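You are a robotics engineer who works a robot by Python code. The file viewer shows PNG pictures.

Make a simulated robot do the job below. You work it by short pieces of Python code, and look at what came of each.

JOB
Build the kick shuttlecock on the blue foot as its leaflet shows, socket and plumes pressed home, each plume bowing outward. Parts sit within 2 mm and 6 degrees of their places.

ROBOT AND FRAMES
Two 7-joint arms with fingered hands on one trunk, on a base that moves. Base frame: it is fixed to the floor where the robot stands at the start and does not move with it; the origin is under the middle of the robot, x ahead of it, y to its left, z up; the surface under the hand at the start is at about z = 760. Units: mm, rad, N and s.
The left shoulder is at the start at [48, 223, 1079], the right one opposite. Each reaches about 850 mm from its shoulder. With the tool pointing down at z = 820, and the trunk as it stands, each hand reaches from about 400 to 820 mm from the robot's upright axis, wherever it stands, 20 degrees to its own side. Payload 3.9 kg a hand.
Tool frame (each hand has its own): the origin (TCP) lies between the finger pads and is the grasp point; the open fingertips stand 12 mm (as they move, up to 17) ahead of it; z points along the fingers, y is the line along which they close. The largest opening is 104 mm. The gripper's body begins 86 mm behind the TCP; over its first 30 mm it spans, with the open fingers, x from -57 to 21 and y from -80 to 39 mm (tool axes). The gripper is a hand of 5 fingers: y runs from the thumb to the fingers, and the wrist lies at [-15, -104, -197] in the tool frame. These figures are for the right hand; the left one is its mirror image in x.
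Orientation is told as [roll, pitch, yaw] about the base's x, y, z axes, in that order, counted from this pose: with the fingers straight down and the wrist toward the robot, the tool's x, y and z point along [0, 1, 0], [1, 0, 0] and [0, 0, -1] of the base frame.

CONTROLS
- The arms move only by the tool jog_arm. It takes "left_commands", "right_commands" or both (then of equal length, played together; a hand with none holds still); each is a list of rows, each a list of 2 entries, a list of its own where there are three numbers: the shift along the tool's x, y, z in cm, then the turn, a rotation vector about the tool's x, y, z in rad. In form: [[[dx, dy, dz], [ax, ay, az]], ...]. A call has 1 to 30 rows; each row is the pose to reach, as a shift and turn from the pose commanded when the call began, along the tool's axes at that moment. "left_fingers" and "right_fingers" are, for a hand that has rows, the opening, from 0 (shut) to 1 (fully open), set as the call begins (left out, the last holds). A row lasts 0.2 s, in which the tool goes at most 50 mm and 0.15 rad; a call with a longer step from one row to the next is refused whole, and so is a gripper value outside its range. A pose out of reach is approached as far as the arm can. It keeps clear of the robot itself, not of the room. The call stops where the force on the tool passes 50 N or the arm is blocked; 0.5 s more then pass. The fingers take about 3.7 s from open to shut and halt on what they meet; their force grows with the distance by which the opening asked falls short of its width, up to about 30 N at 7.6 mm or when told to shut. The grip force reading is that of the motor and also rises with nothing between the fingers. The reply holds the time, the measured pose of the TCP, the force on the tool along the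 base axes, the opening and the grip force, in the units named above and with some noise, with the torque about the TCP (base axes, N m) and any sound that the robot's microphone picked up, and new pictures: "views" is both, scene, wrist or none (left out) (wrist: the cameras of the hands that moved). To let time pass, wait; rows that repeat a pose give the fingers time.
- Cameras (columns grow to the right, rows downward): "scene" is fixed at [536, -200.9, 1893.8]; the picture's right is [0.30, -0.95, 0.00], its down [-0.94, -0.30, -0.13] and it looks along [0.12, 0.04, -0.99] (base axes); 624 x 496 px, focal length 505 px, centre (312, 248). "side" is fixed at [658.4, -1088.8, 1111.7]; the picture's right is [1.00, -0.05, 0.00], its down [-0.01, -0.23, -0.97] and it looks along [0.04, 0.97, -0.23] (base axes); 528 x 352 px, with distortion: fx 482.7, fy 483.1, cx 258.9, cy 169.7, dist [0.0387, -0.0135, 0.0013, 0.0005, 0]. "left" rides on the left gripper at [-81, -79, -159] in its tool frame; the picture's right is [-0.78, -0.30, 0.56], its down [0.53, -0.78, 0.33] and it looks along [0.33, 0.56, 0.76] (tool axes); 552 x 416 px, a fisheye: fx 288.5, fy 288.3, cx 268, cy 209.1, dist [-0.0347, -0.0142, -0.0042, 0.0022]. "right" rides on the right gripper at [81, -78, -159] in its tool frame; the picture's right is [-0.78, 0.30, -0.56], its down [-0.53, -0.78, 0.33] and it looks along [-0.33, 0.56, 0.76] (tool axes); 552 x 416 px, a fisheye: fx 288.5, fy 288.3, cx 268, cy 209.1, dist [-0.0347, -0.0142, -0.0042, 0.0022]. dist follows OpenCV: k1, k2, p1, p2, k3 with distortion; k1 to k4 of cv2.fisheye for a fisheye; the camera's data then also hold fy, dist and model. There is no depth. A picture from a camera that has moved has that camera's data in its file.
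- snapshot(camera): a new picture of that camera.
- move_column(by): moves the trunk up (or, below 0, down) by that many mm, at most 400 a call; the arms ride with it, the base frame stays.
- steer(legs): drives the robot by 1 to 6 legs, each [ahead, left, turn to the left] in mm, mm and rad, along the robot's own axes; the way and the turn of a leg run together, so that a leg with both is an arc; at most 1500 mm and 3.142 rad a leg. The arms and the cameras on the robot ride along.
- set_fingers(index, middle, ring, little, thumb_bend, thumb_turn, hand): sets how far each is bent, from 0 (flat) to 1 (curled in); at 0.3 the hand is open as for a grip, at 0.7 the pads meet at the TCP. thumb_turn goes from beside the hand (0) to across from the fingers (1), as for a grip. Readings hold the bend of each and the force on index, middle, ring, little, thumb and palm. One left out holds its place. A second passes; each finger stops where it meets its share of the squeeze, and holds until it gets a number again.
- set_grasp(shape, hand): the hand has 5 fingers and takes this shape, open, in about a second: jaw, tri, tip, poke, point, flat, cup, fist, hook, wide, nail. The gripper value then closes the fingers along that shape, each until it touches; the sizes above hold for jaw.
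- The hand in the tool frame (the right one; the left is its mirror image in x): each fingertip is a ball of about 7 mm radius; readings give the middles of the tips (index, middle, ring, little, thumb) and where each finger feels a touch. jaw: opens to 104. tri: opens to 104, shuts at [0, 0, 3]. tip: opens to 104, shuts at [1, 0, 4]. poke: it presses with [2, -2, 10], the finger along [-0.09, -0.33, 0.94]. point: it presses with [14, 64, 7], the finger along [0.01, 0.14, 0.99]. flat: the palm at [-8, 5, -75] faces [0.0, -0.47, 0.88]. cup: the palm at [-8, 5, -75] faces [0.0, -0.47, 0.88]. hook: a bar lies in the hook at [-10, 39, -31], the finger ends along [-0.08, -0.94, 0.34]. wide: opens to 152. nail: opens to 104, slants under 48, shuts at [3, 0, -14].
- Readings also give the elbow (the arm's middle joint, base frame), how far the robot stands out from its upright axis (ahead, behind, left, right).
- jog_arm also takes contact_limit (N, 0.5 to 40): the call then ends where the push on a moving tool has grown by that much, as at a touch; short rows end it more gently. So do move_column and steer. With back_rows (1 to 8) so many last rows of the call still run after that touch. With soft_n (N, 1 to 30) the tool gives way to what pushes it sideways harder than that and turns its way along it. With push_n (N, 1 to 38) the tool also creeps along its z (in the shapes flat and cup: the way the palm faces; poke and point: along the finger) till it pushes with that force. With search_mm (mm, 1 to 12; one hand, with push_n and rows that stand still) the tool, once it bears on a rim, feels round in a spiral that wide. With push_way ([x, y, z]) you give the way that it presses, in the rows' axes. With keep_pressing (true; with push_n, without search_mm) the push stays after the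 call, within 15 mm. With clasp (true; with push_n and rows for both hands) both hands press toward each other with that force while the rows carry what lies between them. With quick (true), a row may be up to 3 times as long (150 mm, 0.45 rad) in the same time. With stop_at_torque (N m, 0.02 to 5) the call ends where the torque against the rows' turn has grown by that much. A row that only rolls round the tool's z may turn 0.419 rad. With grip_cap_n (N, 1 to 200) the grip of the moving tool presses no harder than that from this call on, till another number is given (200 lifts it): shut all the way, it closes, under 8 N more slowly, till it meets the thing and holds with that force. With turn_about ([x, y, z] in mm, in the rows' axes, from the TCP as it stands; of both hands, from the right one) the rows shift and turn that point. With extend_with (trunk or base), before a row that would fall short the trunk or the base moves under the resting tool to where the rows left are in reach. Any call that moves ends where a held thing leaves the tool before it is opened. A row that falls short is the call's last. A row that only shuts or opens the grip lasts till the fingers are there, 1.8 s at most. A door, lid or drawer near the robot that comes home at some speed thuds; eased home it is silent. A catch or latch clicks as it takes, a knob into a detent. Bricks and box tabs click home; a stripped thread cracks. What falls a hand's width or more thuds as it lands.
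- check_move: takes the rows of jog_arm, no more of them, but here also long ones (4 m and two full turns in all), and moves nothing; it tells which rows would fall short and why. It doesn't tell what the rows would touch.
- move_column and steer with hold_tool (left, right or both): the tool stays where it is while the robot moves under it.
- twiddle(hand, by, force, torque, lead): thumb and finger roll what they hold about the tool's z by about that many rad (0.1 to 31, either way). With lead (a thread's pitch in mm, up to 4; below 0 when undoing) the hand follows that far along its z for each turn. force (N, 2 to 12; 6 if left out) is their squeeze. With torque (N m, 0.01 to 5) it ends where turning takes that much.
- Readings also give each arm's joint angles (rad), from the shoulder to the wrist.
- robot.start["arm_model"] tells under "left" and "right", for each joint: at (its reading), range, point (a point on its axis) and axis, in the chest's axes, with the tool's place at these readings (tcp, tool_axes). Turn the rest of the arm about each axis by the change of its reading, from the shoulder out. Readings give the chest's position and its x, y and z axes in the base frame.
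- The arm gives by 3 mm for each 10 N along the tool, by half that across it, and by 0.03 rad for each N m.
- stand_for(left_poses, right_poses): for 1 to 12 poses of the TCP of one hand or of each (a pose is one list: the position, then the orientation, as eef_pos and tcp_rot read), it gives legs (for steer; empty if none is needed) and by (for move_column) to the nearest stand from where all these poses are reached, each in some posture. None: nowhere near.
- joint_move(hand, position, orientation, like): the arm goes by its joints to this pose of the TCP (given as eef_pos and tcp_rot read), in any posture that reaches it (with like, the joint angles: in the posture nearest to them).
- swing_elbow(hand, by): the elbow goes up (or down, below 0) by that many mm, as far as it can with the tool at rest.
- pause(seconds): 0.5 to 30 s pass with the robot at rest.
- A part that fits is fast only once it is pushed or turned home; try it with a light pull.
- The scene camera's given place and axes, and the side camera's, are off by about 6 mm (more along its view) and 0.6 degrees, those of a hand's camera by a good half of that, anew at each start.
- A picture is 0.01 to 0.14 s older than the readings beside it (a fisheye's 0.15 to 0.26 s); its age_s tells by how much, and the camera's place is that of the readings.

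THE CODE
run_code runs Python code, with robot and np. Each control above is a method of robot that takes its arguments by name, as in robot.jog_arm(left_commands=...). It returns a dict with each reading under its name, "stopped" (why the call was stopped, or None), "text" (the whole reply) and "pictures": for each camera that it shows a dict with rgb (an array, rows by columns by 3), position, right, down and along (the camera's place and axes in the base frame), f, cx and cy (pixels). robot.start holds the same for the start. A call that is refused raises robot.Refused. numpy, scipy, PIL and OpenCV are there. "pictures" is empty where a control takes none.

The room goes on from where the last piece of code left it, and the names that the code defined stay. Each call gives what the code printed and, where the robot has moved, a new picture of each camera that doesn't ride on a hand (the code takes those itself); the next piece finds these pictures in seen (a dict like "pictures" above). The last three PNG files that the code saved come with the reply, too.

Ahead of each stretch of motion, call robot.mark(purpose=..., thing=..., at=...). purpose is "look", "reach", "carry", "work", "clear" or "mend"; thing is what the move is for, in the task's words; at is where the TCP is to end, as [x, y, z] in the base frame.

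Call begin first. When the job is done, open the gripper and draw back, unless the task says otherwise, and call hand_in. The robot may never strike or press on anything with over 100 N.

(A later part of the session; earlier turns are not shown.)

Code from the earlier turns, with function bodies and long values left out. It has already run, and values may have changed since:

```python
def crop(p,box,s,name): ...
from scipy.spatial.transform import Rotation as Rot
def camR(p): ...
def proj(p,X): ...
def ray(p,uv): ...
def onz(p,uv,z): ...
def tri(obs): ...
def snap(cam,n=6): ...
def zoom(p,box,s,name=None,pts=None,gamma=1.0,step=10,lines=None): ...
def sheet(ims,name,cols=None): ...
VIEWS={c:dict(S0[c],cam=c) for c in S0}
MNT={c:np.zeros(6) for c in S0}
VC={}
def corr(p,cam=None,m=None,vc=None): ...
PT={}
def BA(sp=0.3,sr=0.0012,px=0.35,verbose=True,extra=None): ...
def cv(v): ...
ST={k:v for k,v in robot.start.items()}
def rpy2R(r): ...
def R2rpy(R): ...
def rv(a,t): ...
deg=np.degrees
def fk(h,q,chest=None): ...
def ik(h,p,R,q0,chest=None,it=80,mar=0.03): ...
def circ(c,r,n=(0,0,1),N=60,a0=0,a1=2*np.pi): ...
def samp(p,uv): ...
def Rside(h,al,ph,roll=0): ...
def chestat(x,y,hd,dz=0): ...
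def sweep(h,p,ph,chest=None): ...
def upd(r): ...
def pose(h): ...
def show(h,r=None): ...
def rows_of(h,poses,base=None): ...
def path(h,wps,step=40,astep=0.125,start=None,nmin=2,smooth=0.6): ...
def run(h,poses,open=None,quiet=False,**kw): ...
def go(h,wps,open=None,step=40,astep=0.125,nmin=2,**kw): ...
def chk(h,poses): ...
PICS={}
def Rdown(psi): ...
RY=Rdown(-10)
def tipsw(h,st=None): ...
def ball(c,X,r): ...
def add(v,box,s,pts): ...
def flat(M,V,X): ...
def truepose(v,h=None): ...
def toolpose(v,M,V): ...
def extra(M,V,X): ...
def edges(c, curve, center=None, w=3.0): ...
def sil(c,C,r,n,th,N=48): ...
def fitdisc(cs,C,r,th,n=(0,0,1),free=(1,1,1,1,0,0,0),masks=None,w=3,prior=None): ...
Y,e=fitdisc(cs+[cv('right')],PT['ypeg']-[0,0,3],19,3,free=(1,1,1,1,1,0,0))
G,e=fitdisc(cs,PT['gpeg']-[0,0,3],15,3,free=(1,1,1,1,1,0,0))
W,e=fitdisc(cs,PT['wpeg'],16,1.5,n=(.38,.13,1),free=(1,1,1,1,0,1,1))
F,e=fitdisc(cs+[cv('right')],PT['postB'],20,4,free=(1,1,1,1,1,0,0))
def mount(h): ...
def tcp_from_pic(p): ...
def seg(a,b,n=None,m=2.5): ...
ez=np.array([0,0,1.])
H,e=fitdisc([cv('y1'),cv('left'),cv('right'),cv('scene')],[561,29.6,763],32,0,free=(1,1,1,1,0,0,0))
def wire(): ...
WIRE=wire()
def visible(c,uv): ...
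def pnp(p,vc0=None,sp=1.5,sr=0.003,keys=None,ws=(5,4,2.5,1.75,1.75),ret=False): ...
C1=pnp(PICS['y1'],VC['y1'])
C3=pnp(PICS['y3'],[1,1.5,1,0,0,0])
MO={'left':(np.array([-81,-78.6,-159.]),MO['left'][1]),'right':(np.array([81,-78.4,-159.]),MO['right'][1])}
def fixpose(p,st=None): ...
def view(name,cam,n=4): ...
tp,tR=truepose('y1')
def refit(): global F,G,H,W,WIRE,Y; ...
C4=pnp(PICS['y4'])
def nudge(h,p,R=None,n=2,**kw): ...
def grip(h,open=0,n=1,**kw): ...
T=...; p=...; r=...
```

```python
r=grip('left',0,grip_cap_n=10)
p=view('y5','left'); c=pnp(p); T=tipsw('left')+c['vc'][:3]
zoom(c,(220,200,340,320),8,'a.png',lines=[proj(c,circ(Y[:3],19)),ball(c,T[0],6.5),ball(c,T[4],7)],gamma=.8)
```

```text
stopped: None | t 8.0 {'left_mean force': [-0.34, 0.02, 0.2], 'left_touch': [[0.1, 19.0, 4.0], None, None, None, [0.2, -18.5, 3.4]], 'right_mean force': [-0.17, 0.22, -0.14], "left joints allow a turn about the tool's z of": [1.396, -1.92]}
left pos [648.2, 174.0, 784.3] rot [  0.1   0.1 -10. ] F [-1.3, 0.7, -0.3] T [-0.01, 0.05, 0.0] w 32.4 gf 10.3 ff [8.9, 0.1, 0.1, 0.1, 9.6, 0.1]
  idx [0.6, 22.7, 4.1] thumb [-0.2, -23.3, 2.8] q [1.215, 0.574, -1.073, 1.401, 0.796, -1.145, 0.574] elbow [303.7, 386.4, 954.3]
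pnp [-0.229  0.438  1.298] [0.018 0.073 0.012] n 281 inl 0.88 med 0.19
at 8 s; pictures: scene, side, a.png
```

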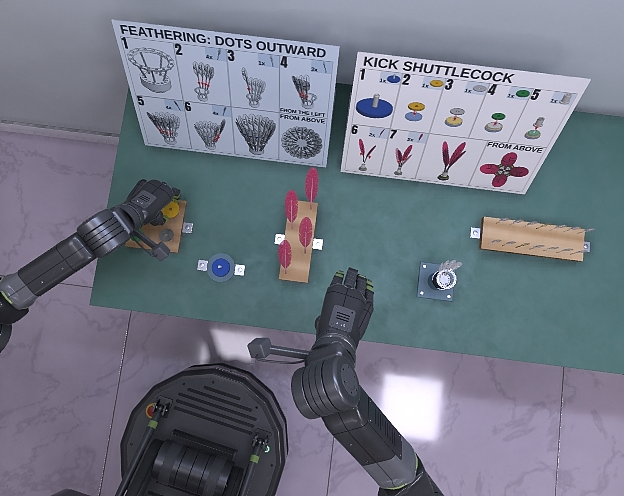

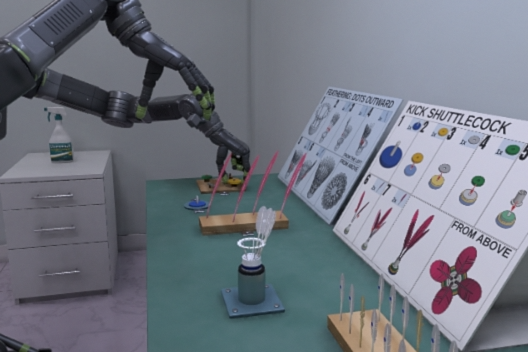

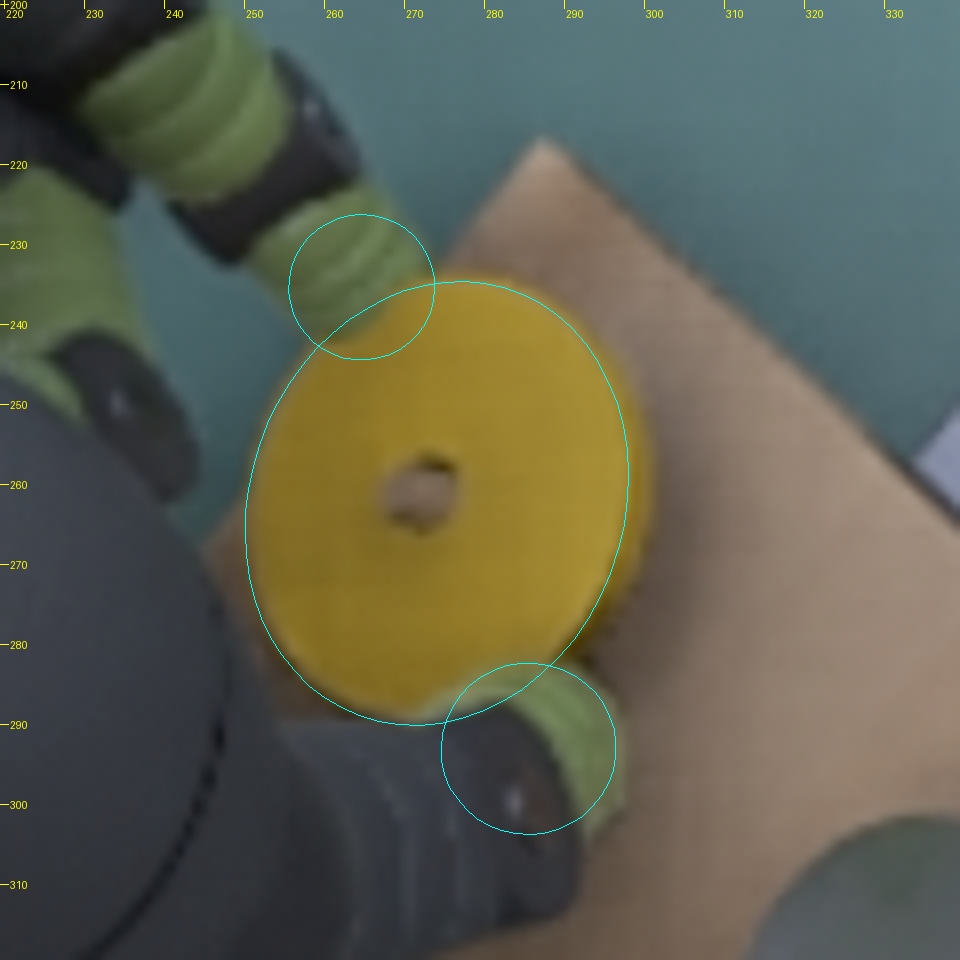

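```python
def fkst(h,st=None):
    st=st or ST; return fk(h,st[h+'_joint angles'],(np.array(st['chest position']),np.array(st['chest axes']).T))
def truetcp(c):
    h=c['cam']; m=MNT[h]; Rc=camR(c)@Rot.from_rotvec(m[3:]).as_matrix().T; pos=c['position']-Rc@m[:3]; R=Rc@MO[h][1].T; return pos-R@MO[h][0],R
C5=c
for k,cc in(('y1',cv('y1')),('y4',C4),('y5',C5)): print(k,'read',PICS[k]['st']['left_eef_pos'],'fk',fkst('left',PICS[k]['st'])[0],'true',truetcp(cc)[0])
del WIRE['yellow']
robot.mark(purpose='carry',thing='yellow disc',at=[560.5,29.5,776])
p0,_=pose('left')
ps=[(p0+[0,0,4],RY),(p0+[0,0,12],RY)]+path('left',[(p0+[0,0,42],RY),([565,37,826],RY),([560.7,29.1,797],RY)],start=(p0+[0,0,12],RY),step=32)
r=run('left',ps+[ps[-1]]*2)
p=view('y6','left'); c=pnp(p); C6=c; print('fk',fkst('left')[0],'true',truetcp(c)[0])
zoom(c,(0,0,552,416),2.5,'a.png',step=50,pts=c['inl'])
```

```text
y1 read [650.6, 175.9, 835.3] fk [648.486 175.112 836.669] true [650.879 175.86  835.321]
y4 read [646.1, 174.3, 788.8] fk [644.422 173.003 787.83 ] true [645.886 174.15  788.74 ]
y5 read [648.2, 174.0, 784.3] fk [646.473 173.626 784.651] true [647.757 174.505 785.504]
stopped: None | t 10.7 {'left_mean force': [-0.49, 0.05, -0.06], 'left_touch': [[0.0, 18.9, 4.2], None, None, None, [0.5, -18.3, 3.0]], 'right_mean force': [0.56, 0.37, -0.1], "left joints allow a turn about the tool's z of": [2.269, -2.269]}
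left pos [561.4, 28.5, 794.0] rot [  0.   -0.3 -10.1] F [-0.5, 0.8, 0.1] T [0.0, 0.02, -0.01] w 32.0 gf 9.8 ff [9.0, 0.1, 0.0, 0.0, 9.0, 0.0]
  idx [0.6, 22.7, 4.1] thumb [-0.2, -23.3, 2.8] q [1.189, 0.379, -1.169, 1.691, 0.571, -1.421, 0.965] elbow [319.8, 326.3, 931.2]
pnp [-0.977  0.061  1.972] [-0.083 -0.024  0.078] n 233 inl 0.87 med 0.18
fk [560.203  28.111 796.438] true [560.399  28.457 795.915]
at 11 s; pictures: scene, side, a.png
```

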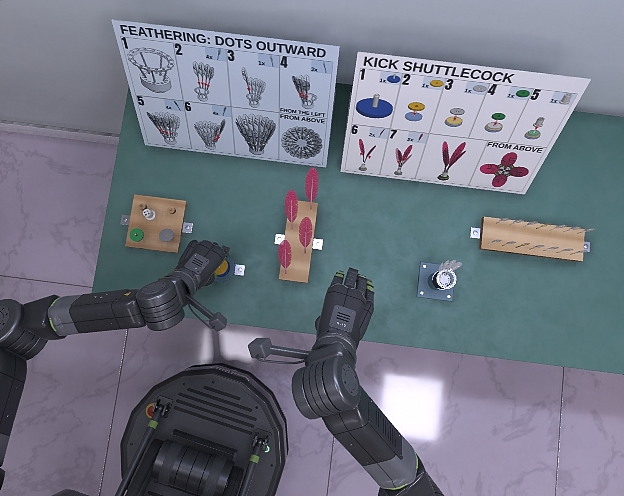

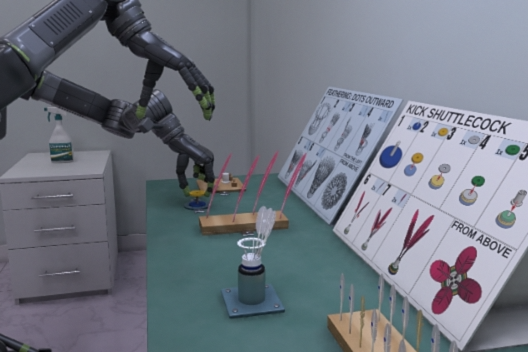

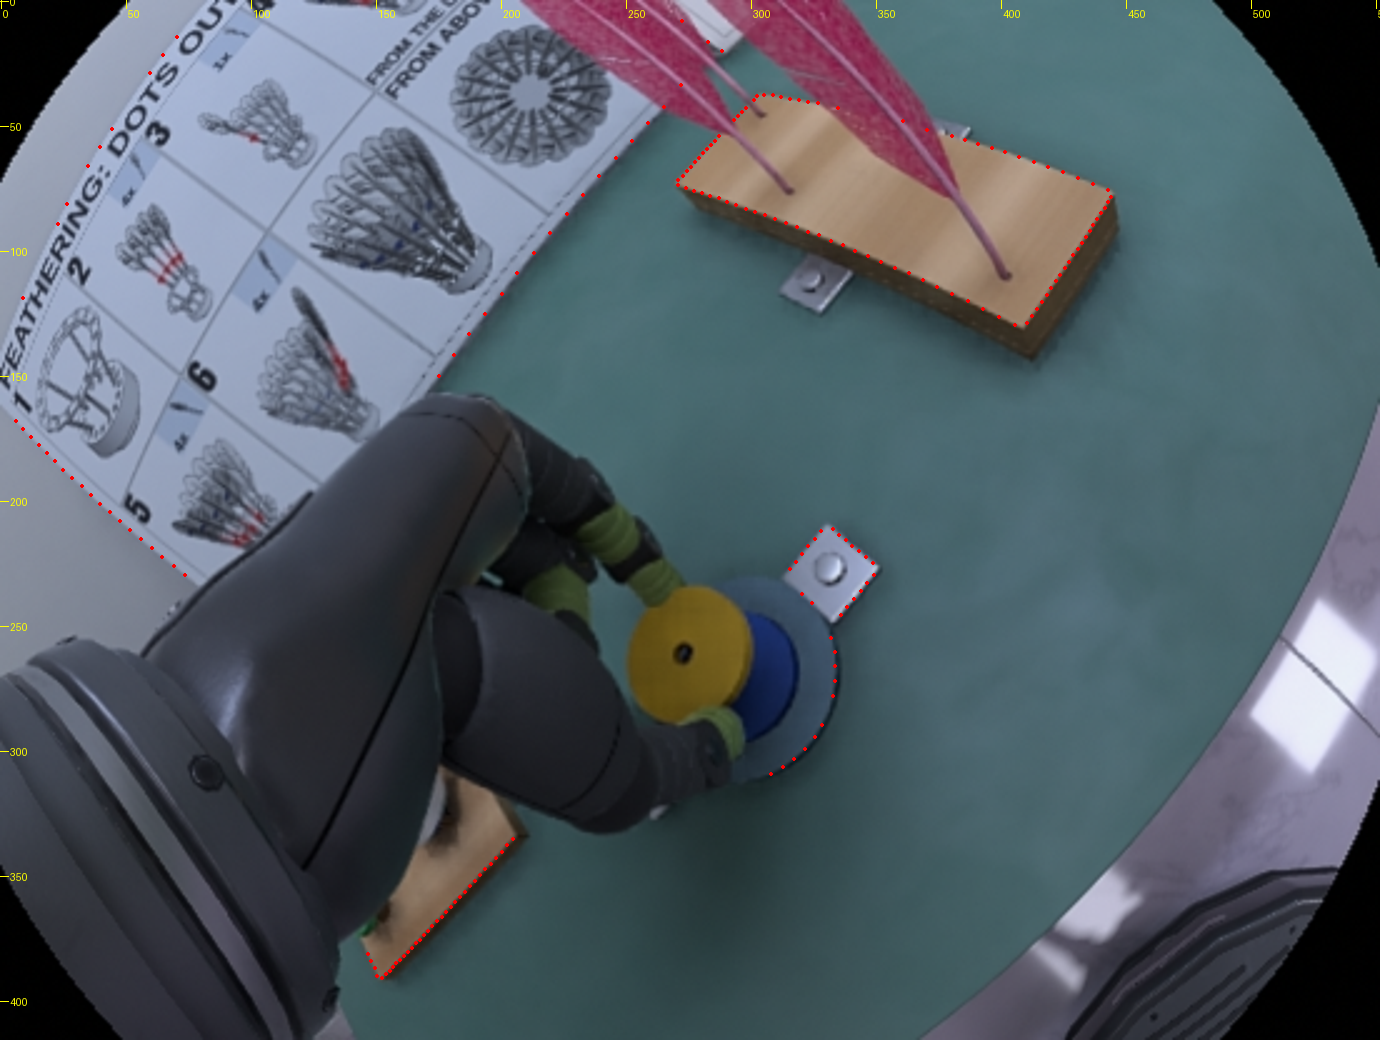

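```python
tp5,R5=truetcp(C5); tp6,R6=truetcp(C6)
rel=R5.T@(Y[:3]-tp5); D=tp6+R6@rel; print(rel,D,PT['postT'])
pr=view('y6r','right'); CR=pnp(pr)
u,v=proj(CR,D)[0]
L=lambda c:[proj(c,circ(D,19)),proj(c,circ(D,3.3)),proj(c,circ(PT['postB'],20)),proj(c,circ(PT['postT'],3))]
sheet([zoom(C6,(240,220,330,310),9,lines=L(C6),gamma=.7),zoom(CR,(u-25,v-20,u+25,v+30),16,lines=L(CR),gamma=.7)],'a.png')
zoom(C6,(260,0,460,150),7,'b.png')
```

```text
[ 0.01  -0.003  1.042] [560.405  28.465 794.874] [560.305  29.59  786.541]
pnp [-0.679  0.201 -0.412] [-0.132  0.074 -0.029] n 301 inl 0.81 med 0.12
at 11 s; pictures: a.png, b.png
```

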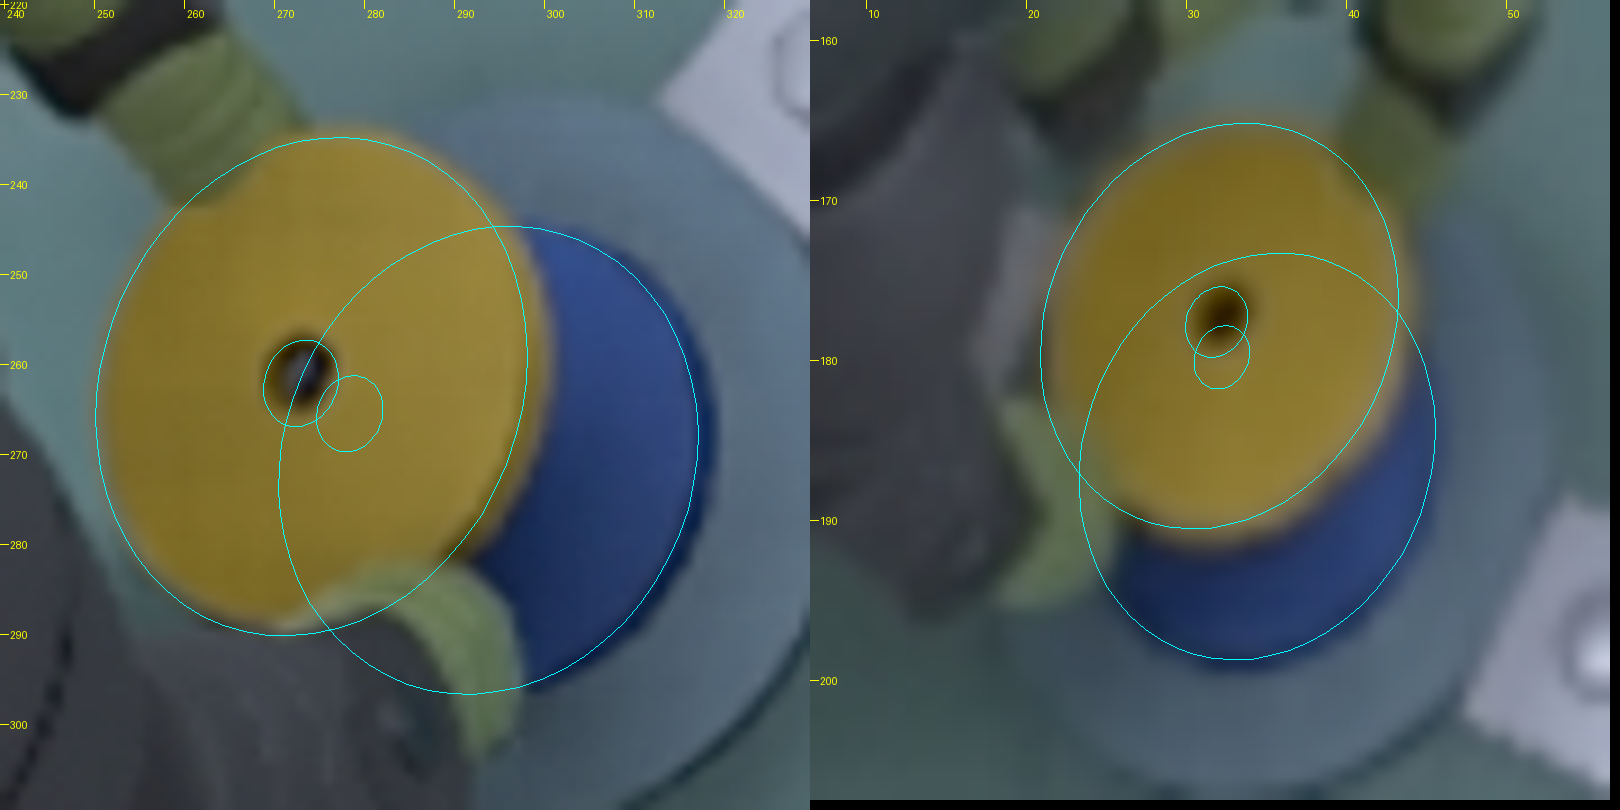

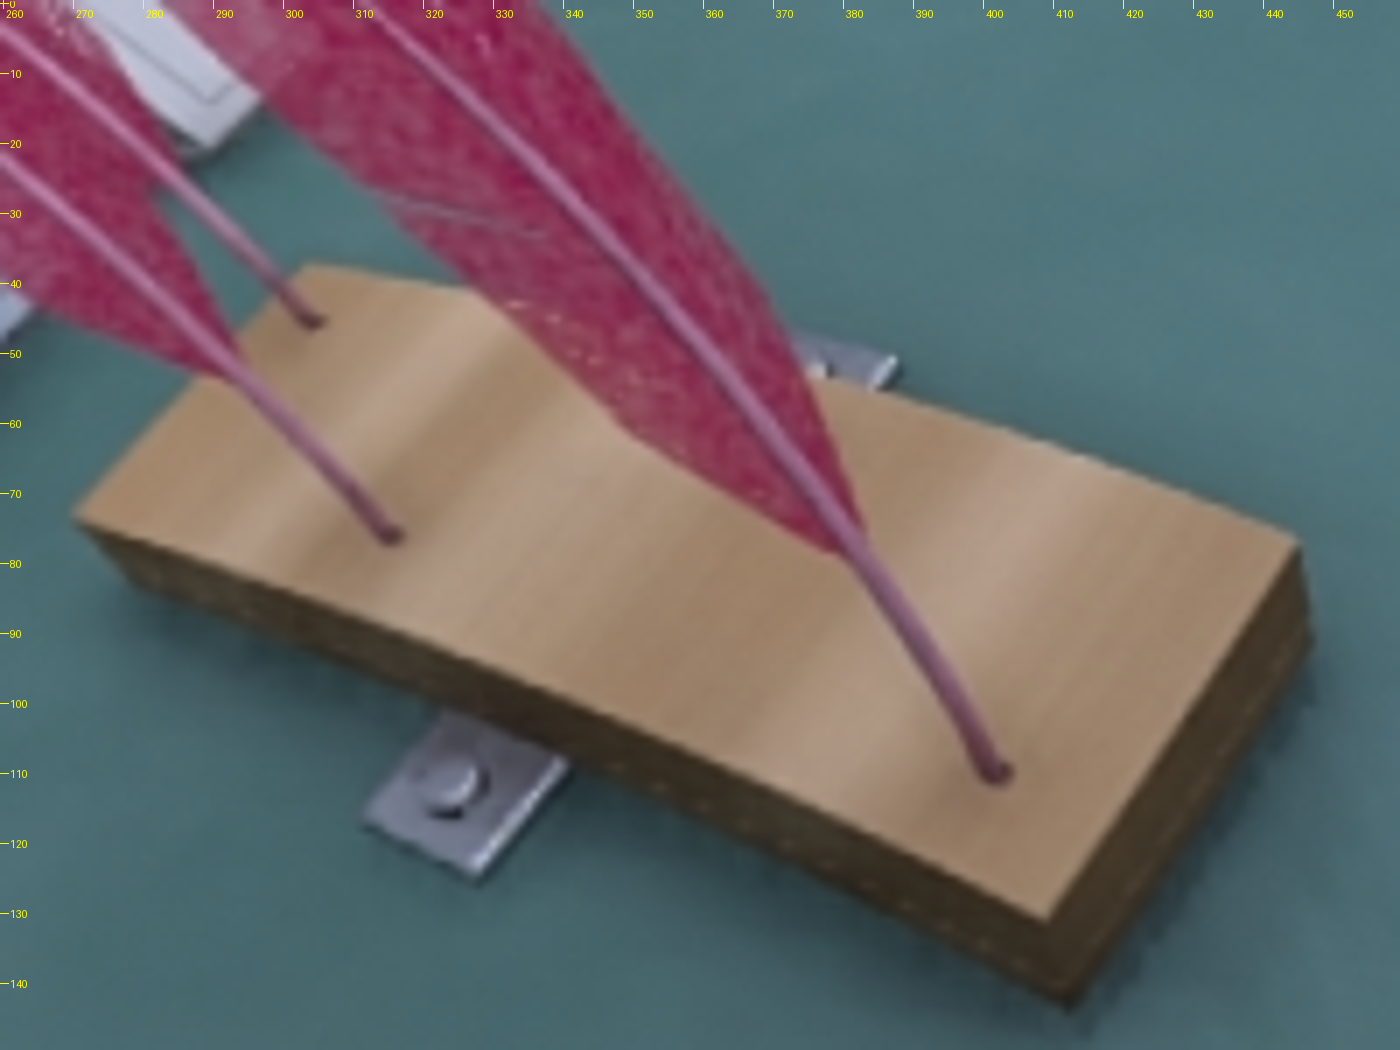

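```python
Dm,e=tri([(C6,np.array([272.9,261.2])),(CR,np.array([32.3,177.1]))]); print(Dm,e,onz(C6,(272.9,261.2),D[2]))
d=PT['postT']-onz(C6,(272.9,261.2),D[2]); d[2]=0
def rel_rows(h,ds):
    p0,R=pose(h); return [(p0+np.array(x,float),R) for x in ds]
r=run('left',rel_rows('left',[d+[0,0,-z] for z in(0.5,1.5,3,4.5,6,8,11,15,18,20.5)]),contact_limit=3)
p=view('y7','left'); c=pnp(p); print('fk',fkst('left')[0],'true',truetcp(c)[0])
tp,R=truetcp(c); D=tp+R@rel
s=view('s','side'); u,v=proj(corr(s),D)[0]
sheet([zoom(c,(240,220,330,310),9,lines=L(c),gamma=.7),zoom(s,(u-25,v-25,u+25,v+25),14,gamma=.7)],'a.png')
```

```text
[561.577  28.733 793.872] [array([-0.23,  0.08]), array([0.06, 0.09])] [560.929  28.15  794.874]
stopped: None | t 13.2 {'left_touch': [[0.2, 19.0, 3.5], None, None, None, [0.3, -18.0, 3.1]], "left joints allow a turn about the tool's z of": [2.269, -2.269]}
left pos [560.2, 30.7, 776.1] rot [ -0.1  -0.5 -10.1] F [0.2, 0.2, 1.1] T [0.0, -0.02, 0.01] w 32.1 gf 10.0 ff [9.8, 0.1, 0.0, 0.0, 9.7, 0.0]
  idx [0.6, 22.7, 4.1] thumb [-0.2, -23.3, 2.8] q [1.155, 0.384, -1.182, 1.679, 0.541, -1.386, 0.967] elbow [317.6, 326.4, 922.5]
pnp [-0.09  -0.62   0.862] [-0.031  0.023  0.067] n 222 inl 0.93 med 0.17
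fk [558.823  30.094 776.875] true [559.971  30.103 776.891]
at 13 s; pictures: scene, side, a.png
```

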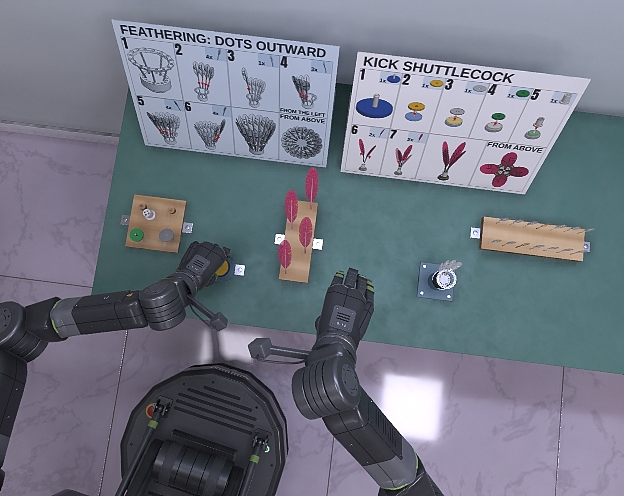

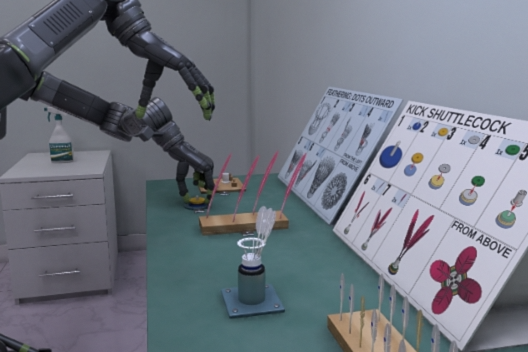

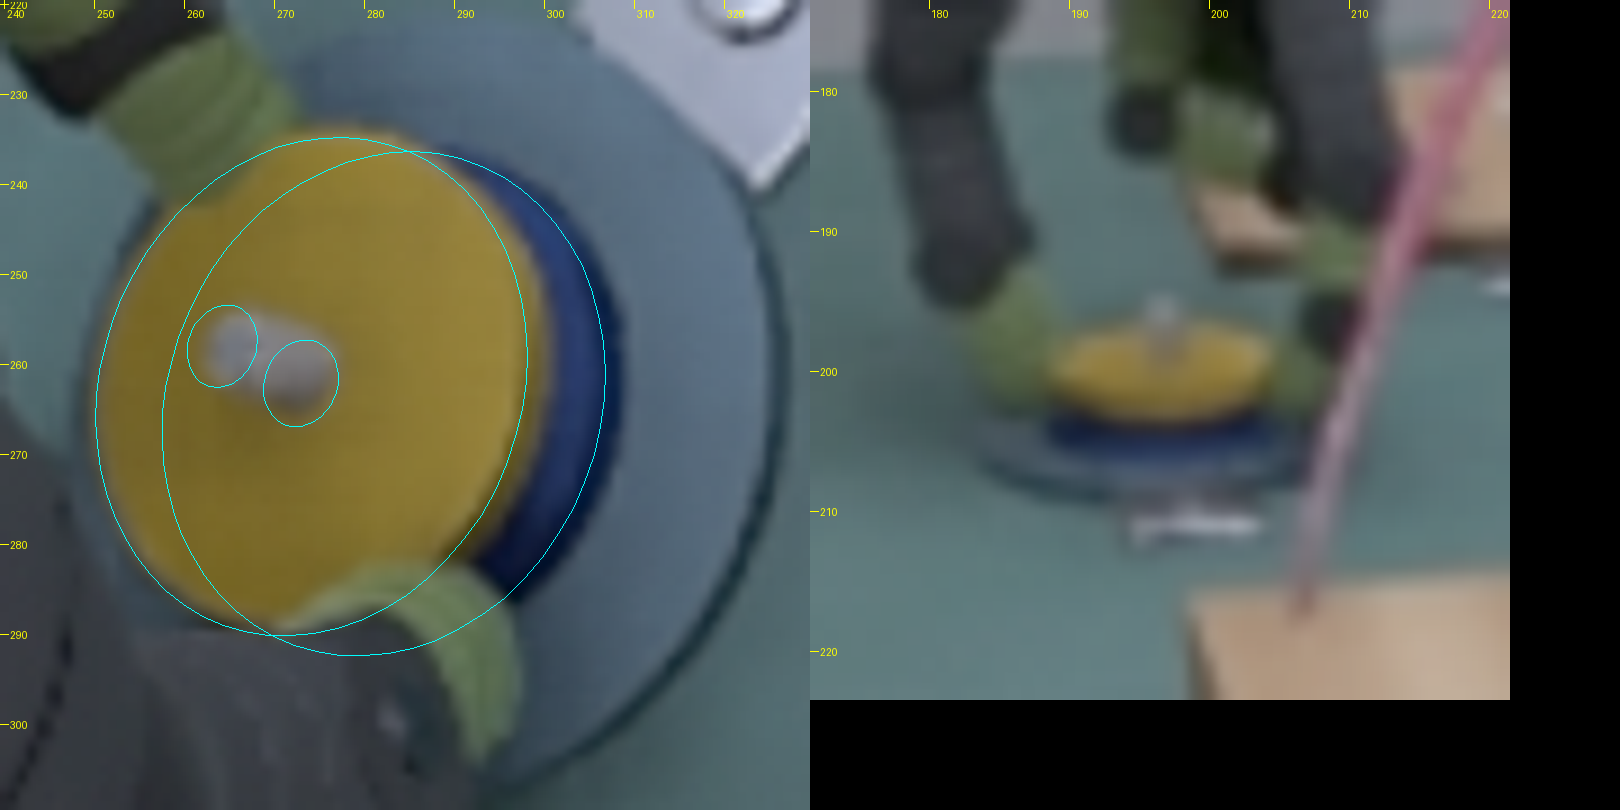

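```python
r=run('left',rel_rows('left',[[0,0,-z] for z in(1.5,2.8,3.8)]),contact_limit=2.5)
robot.mark(purpose='clear',thing='yellow disc',at=[560,30,805])
r=grip('left',46)
def Rfrom(z,y):
    z=np.array(z,float)/np.linalg.norm(z); y=np.array(y,float); y=y-z*(y@z); y/=np.linalg.norm(y); return np.array([np.cross(y,z),y,z]).T
nW=np.array([W[5],W[6],1]); nW/=np.linalg.norm(nW); RW=Rfrom(-nW,np.cross(nW,ez)); print(RW,deg(R2rpy(RW)))
p0,R=pose('left'); hov=W[:3]+nW*42
robot.mark(purpose='reach',thing='grey washer',at=list(map(float,W[:3]+nW*3)))
ps=[(p0+[0,0,6],R)]+path('left',[(p0+[0,0,50],R),(hov+[-3,-8,12],RW),(hov,RW)],start=(p0+[0,0,6],R),step=32)
r=run('left',ps+[ps[-1]],open=44)
p=view('w1','left'); c=pnp(p); CW1=c; print('fk',fkst('left')[0],'true',truetcp(c)[0],hov)
zoom(c,(0,0,552,416),2.5,'a.png',step=50,pts=c['inl'])
```

```text
stopped: stopped in row 3 (left hand): the force on the tool changed by as much as was asked; the commanded pose now lies on the row's line, as far along as the tool got | t 14.2 {'left_touch': [[-0.2, 19.2, 3.9], None, None, None, [-0.3, -18.3, 3.6]], "left joints allow a turn about the tool's z of": [2.269, -2.269], 'stopped in row 3 (left hand)': "the force on the tool changed by as much as was asked; the commanded pose now lies on the row's line, as far along as the tool got"}
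left pos [560.0, 30.9, 776.1] rot [ -0.1  -0.3 -10.1] F [0.7, -0.5, 1.4] T [0.02, -0.01, 0.03] w 32.0 gf 10.8 ff [9.7, 0.0, 0.0, 0.0, 9.7, 0.1]
  idx [0.6, 22.7, 4.1] thumb [-0.2, -23.3, 2.8] q [1.155, 0.384, -1.18, 1.681, 0.543, -1.388, 0.967] elbow [317.6, 326.4, 922.5]
stopped: None | t 15.8 {'left_mean force': [0.21, -0.09, 0.84], 'right_mean force': [0.06, -0.12, 0.15], "left joints allow a turn about the tool's z of": [2.269, -2.269]}
left pos [559.8, 30.8, 775.7] rot [ -0.1  -0.3 -10.1] F [-1.1, -0.2, -0.3] T [0.0, 0.0, 0.0] w 47.0 gf 0.0 ff [0.0, 0.0, 0.1, 0.0, 0.0, 0.0]
  idx [-0.2, 31.9, 4.0] thumb [0.8, -31.3, 3.1] q [1.154, 0.384, -1.18, 1.681, 0.541, -1.388, 0.967] elbow [317.6, 326.4, 922.5]
[[ 0.853  0.407 -0.328]
 [ 0.38  -0.914 -0.146]
 [-0.359 -0.    -0.933]] [-21.019   0.    -66.006]
stopped: None | t 19.0 {"left joints allow a turn about the tool's z of": [0.175, -2.618]}
left pos [606.9, 173.0, 816.0] rot [-21.   -0.2 -65.8] F [-0.3, -0.2, 0.2] T [-0.02, -0.01, -0.02] w 43.7 gf 0.1 ff [0.0, 0.0, 0.1, 0.1, 0.0, 0.0]
  idx [-0.1, 28.4, 4.7] thumb [0.3, -30.0, 2.8] q [1.333, 0.414, -0.867, 0.742, 1.662, -1.532, -0.831] elbow [338.1, 340.4, 977.6]
pnp [-0.884 -0.971  3.133] [0.122 0.065 0.068] n 398 inl 0.89 med 0.19
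fk [604.927 172.842 818.158] true [605.891 172.458 818.944] [605.356 173.362 814.549]
at 19 s; pictures: scene, side, a.png
```

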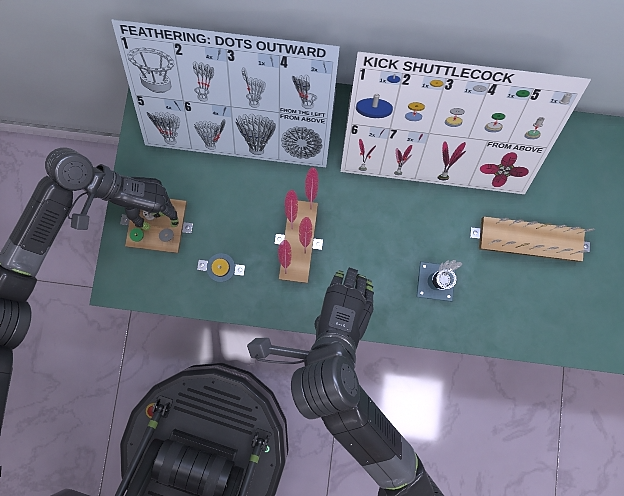

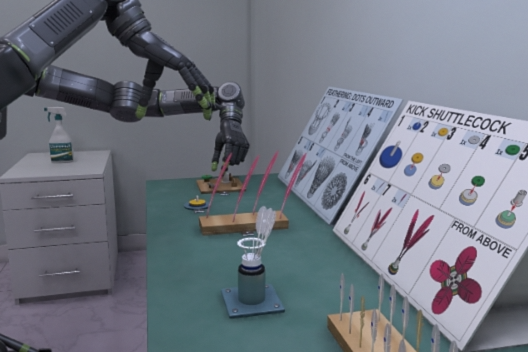

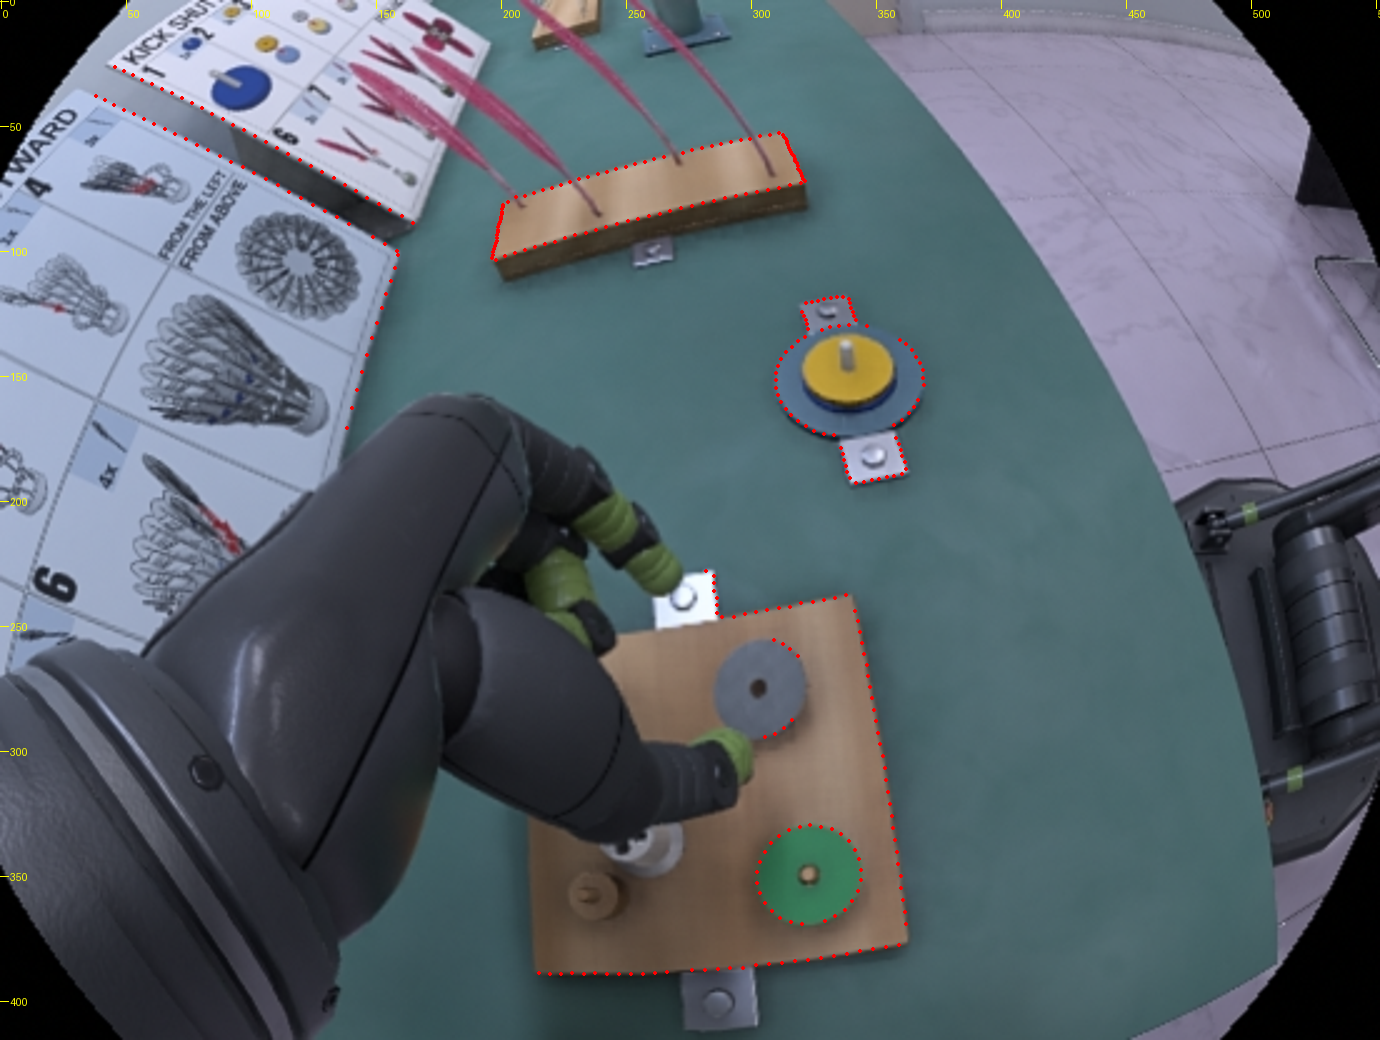

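```python
c=CW1
zoom(c,(200,220,375,416),7,'a.png',gamma=.8,lines=[proj(c,circ(W[:3],W[3],nW))])
zoom(c,(130,15,380,205),6,'b.png',gamma=.8)
zoom(C4,(300,150,552,416),5,'c.png',gamma=.8)
```

```text
at 19 s; pictures: a.png, b.png, c.png
```

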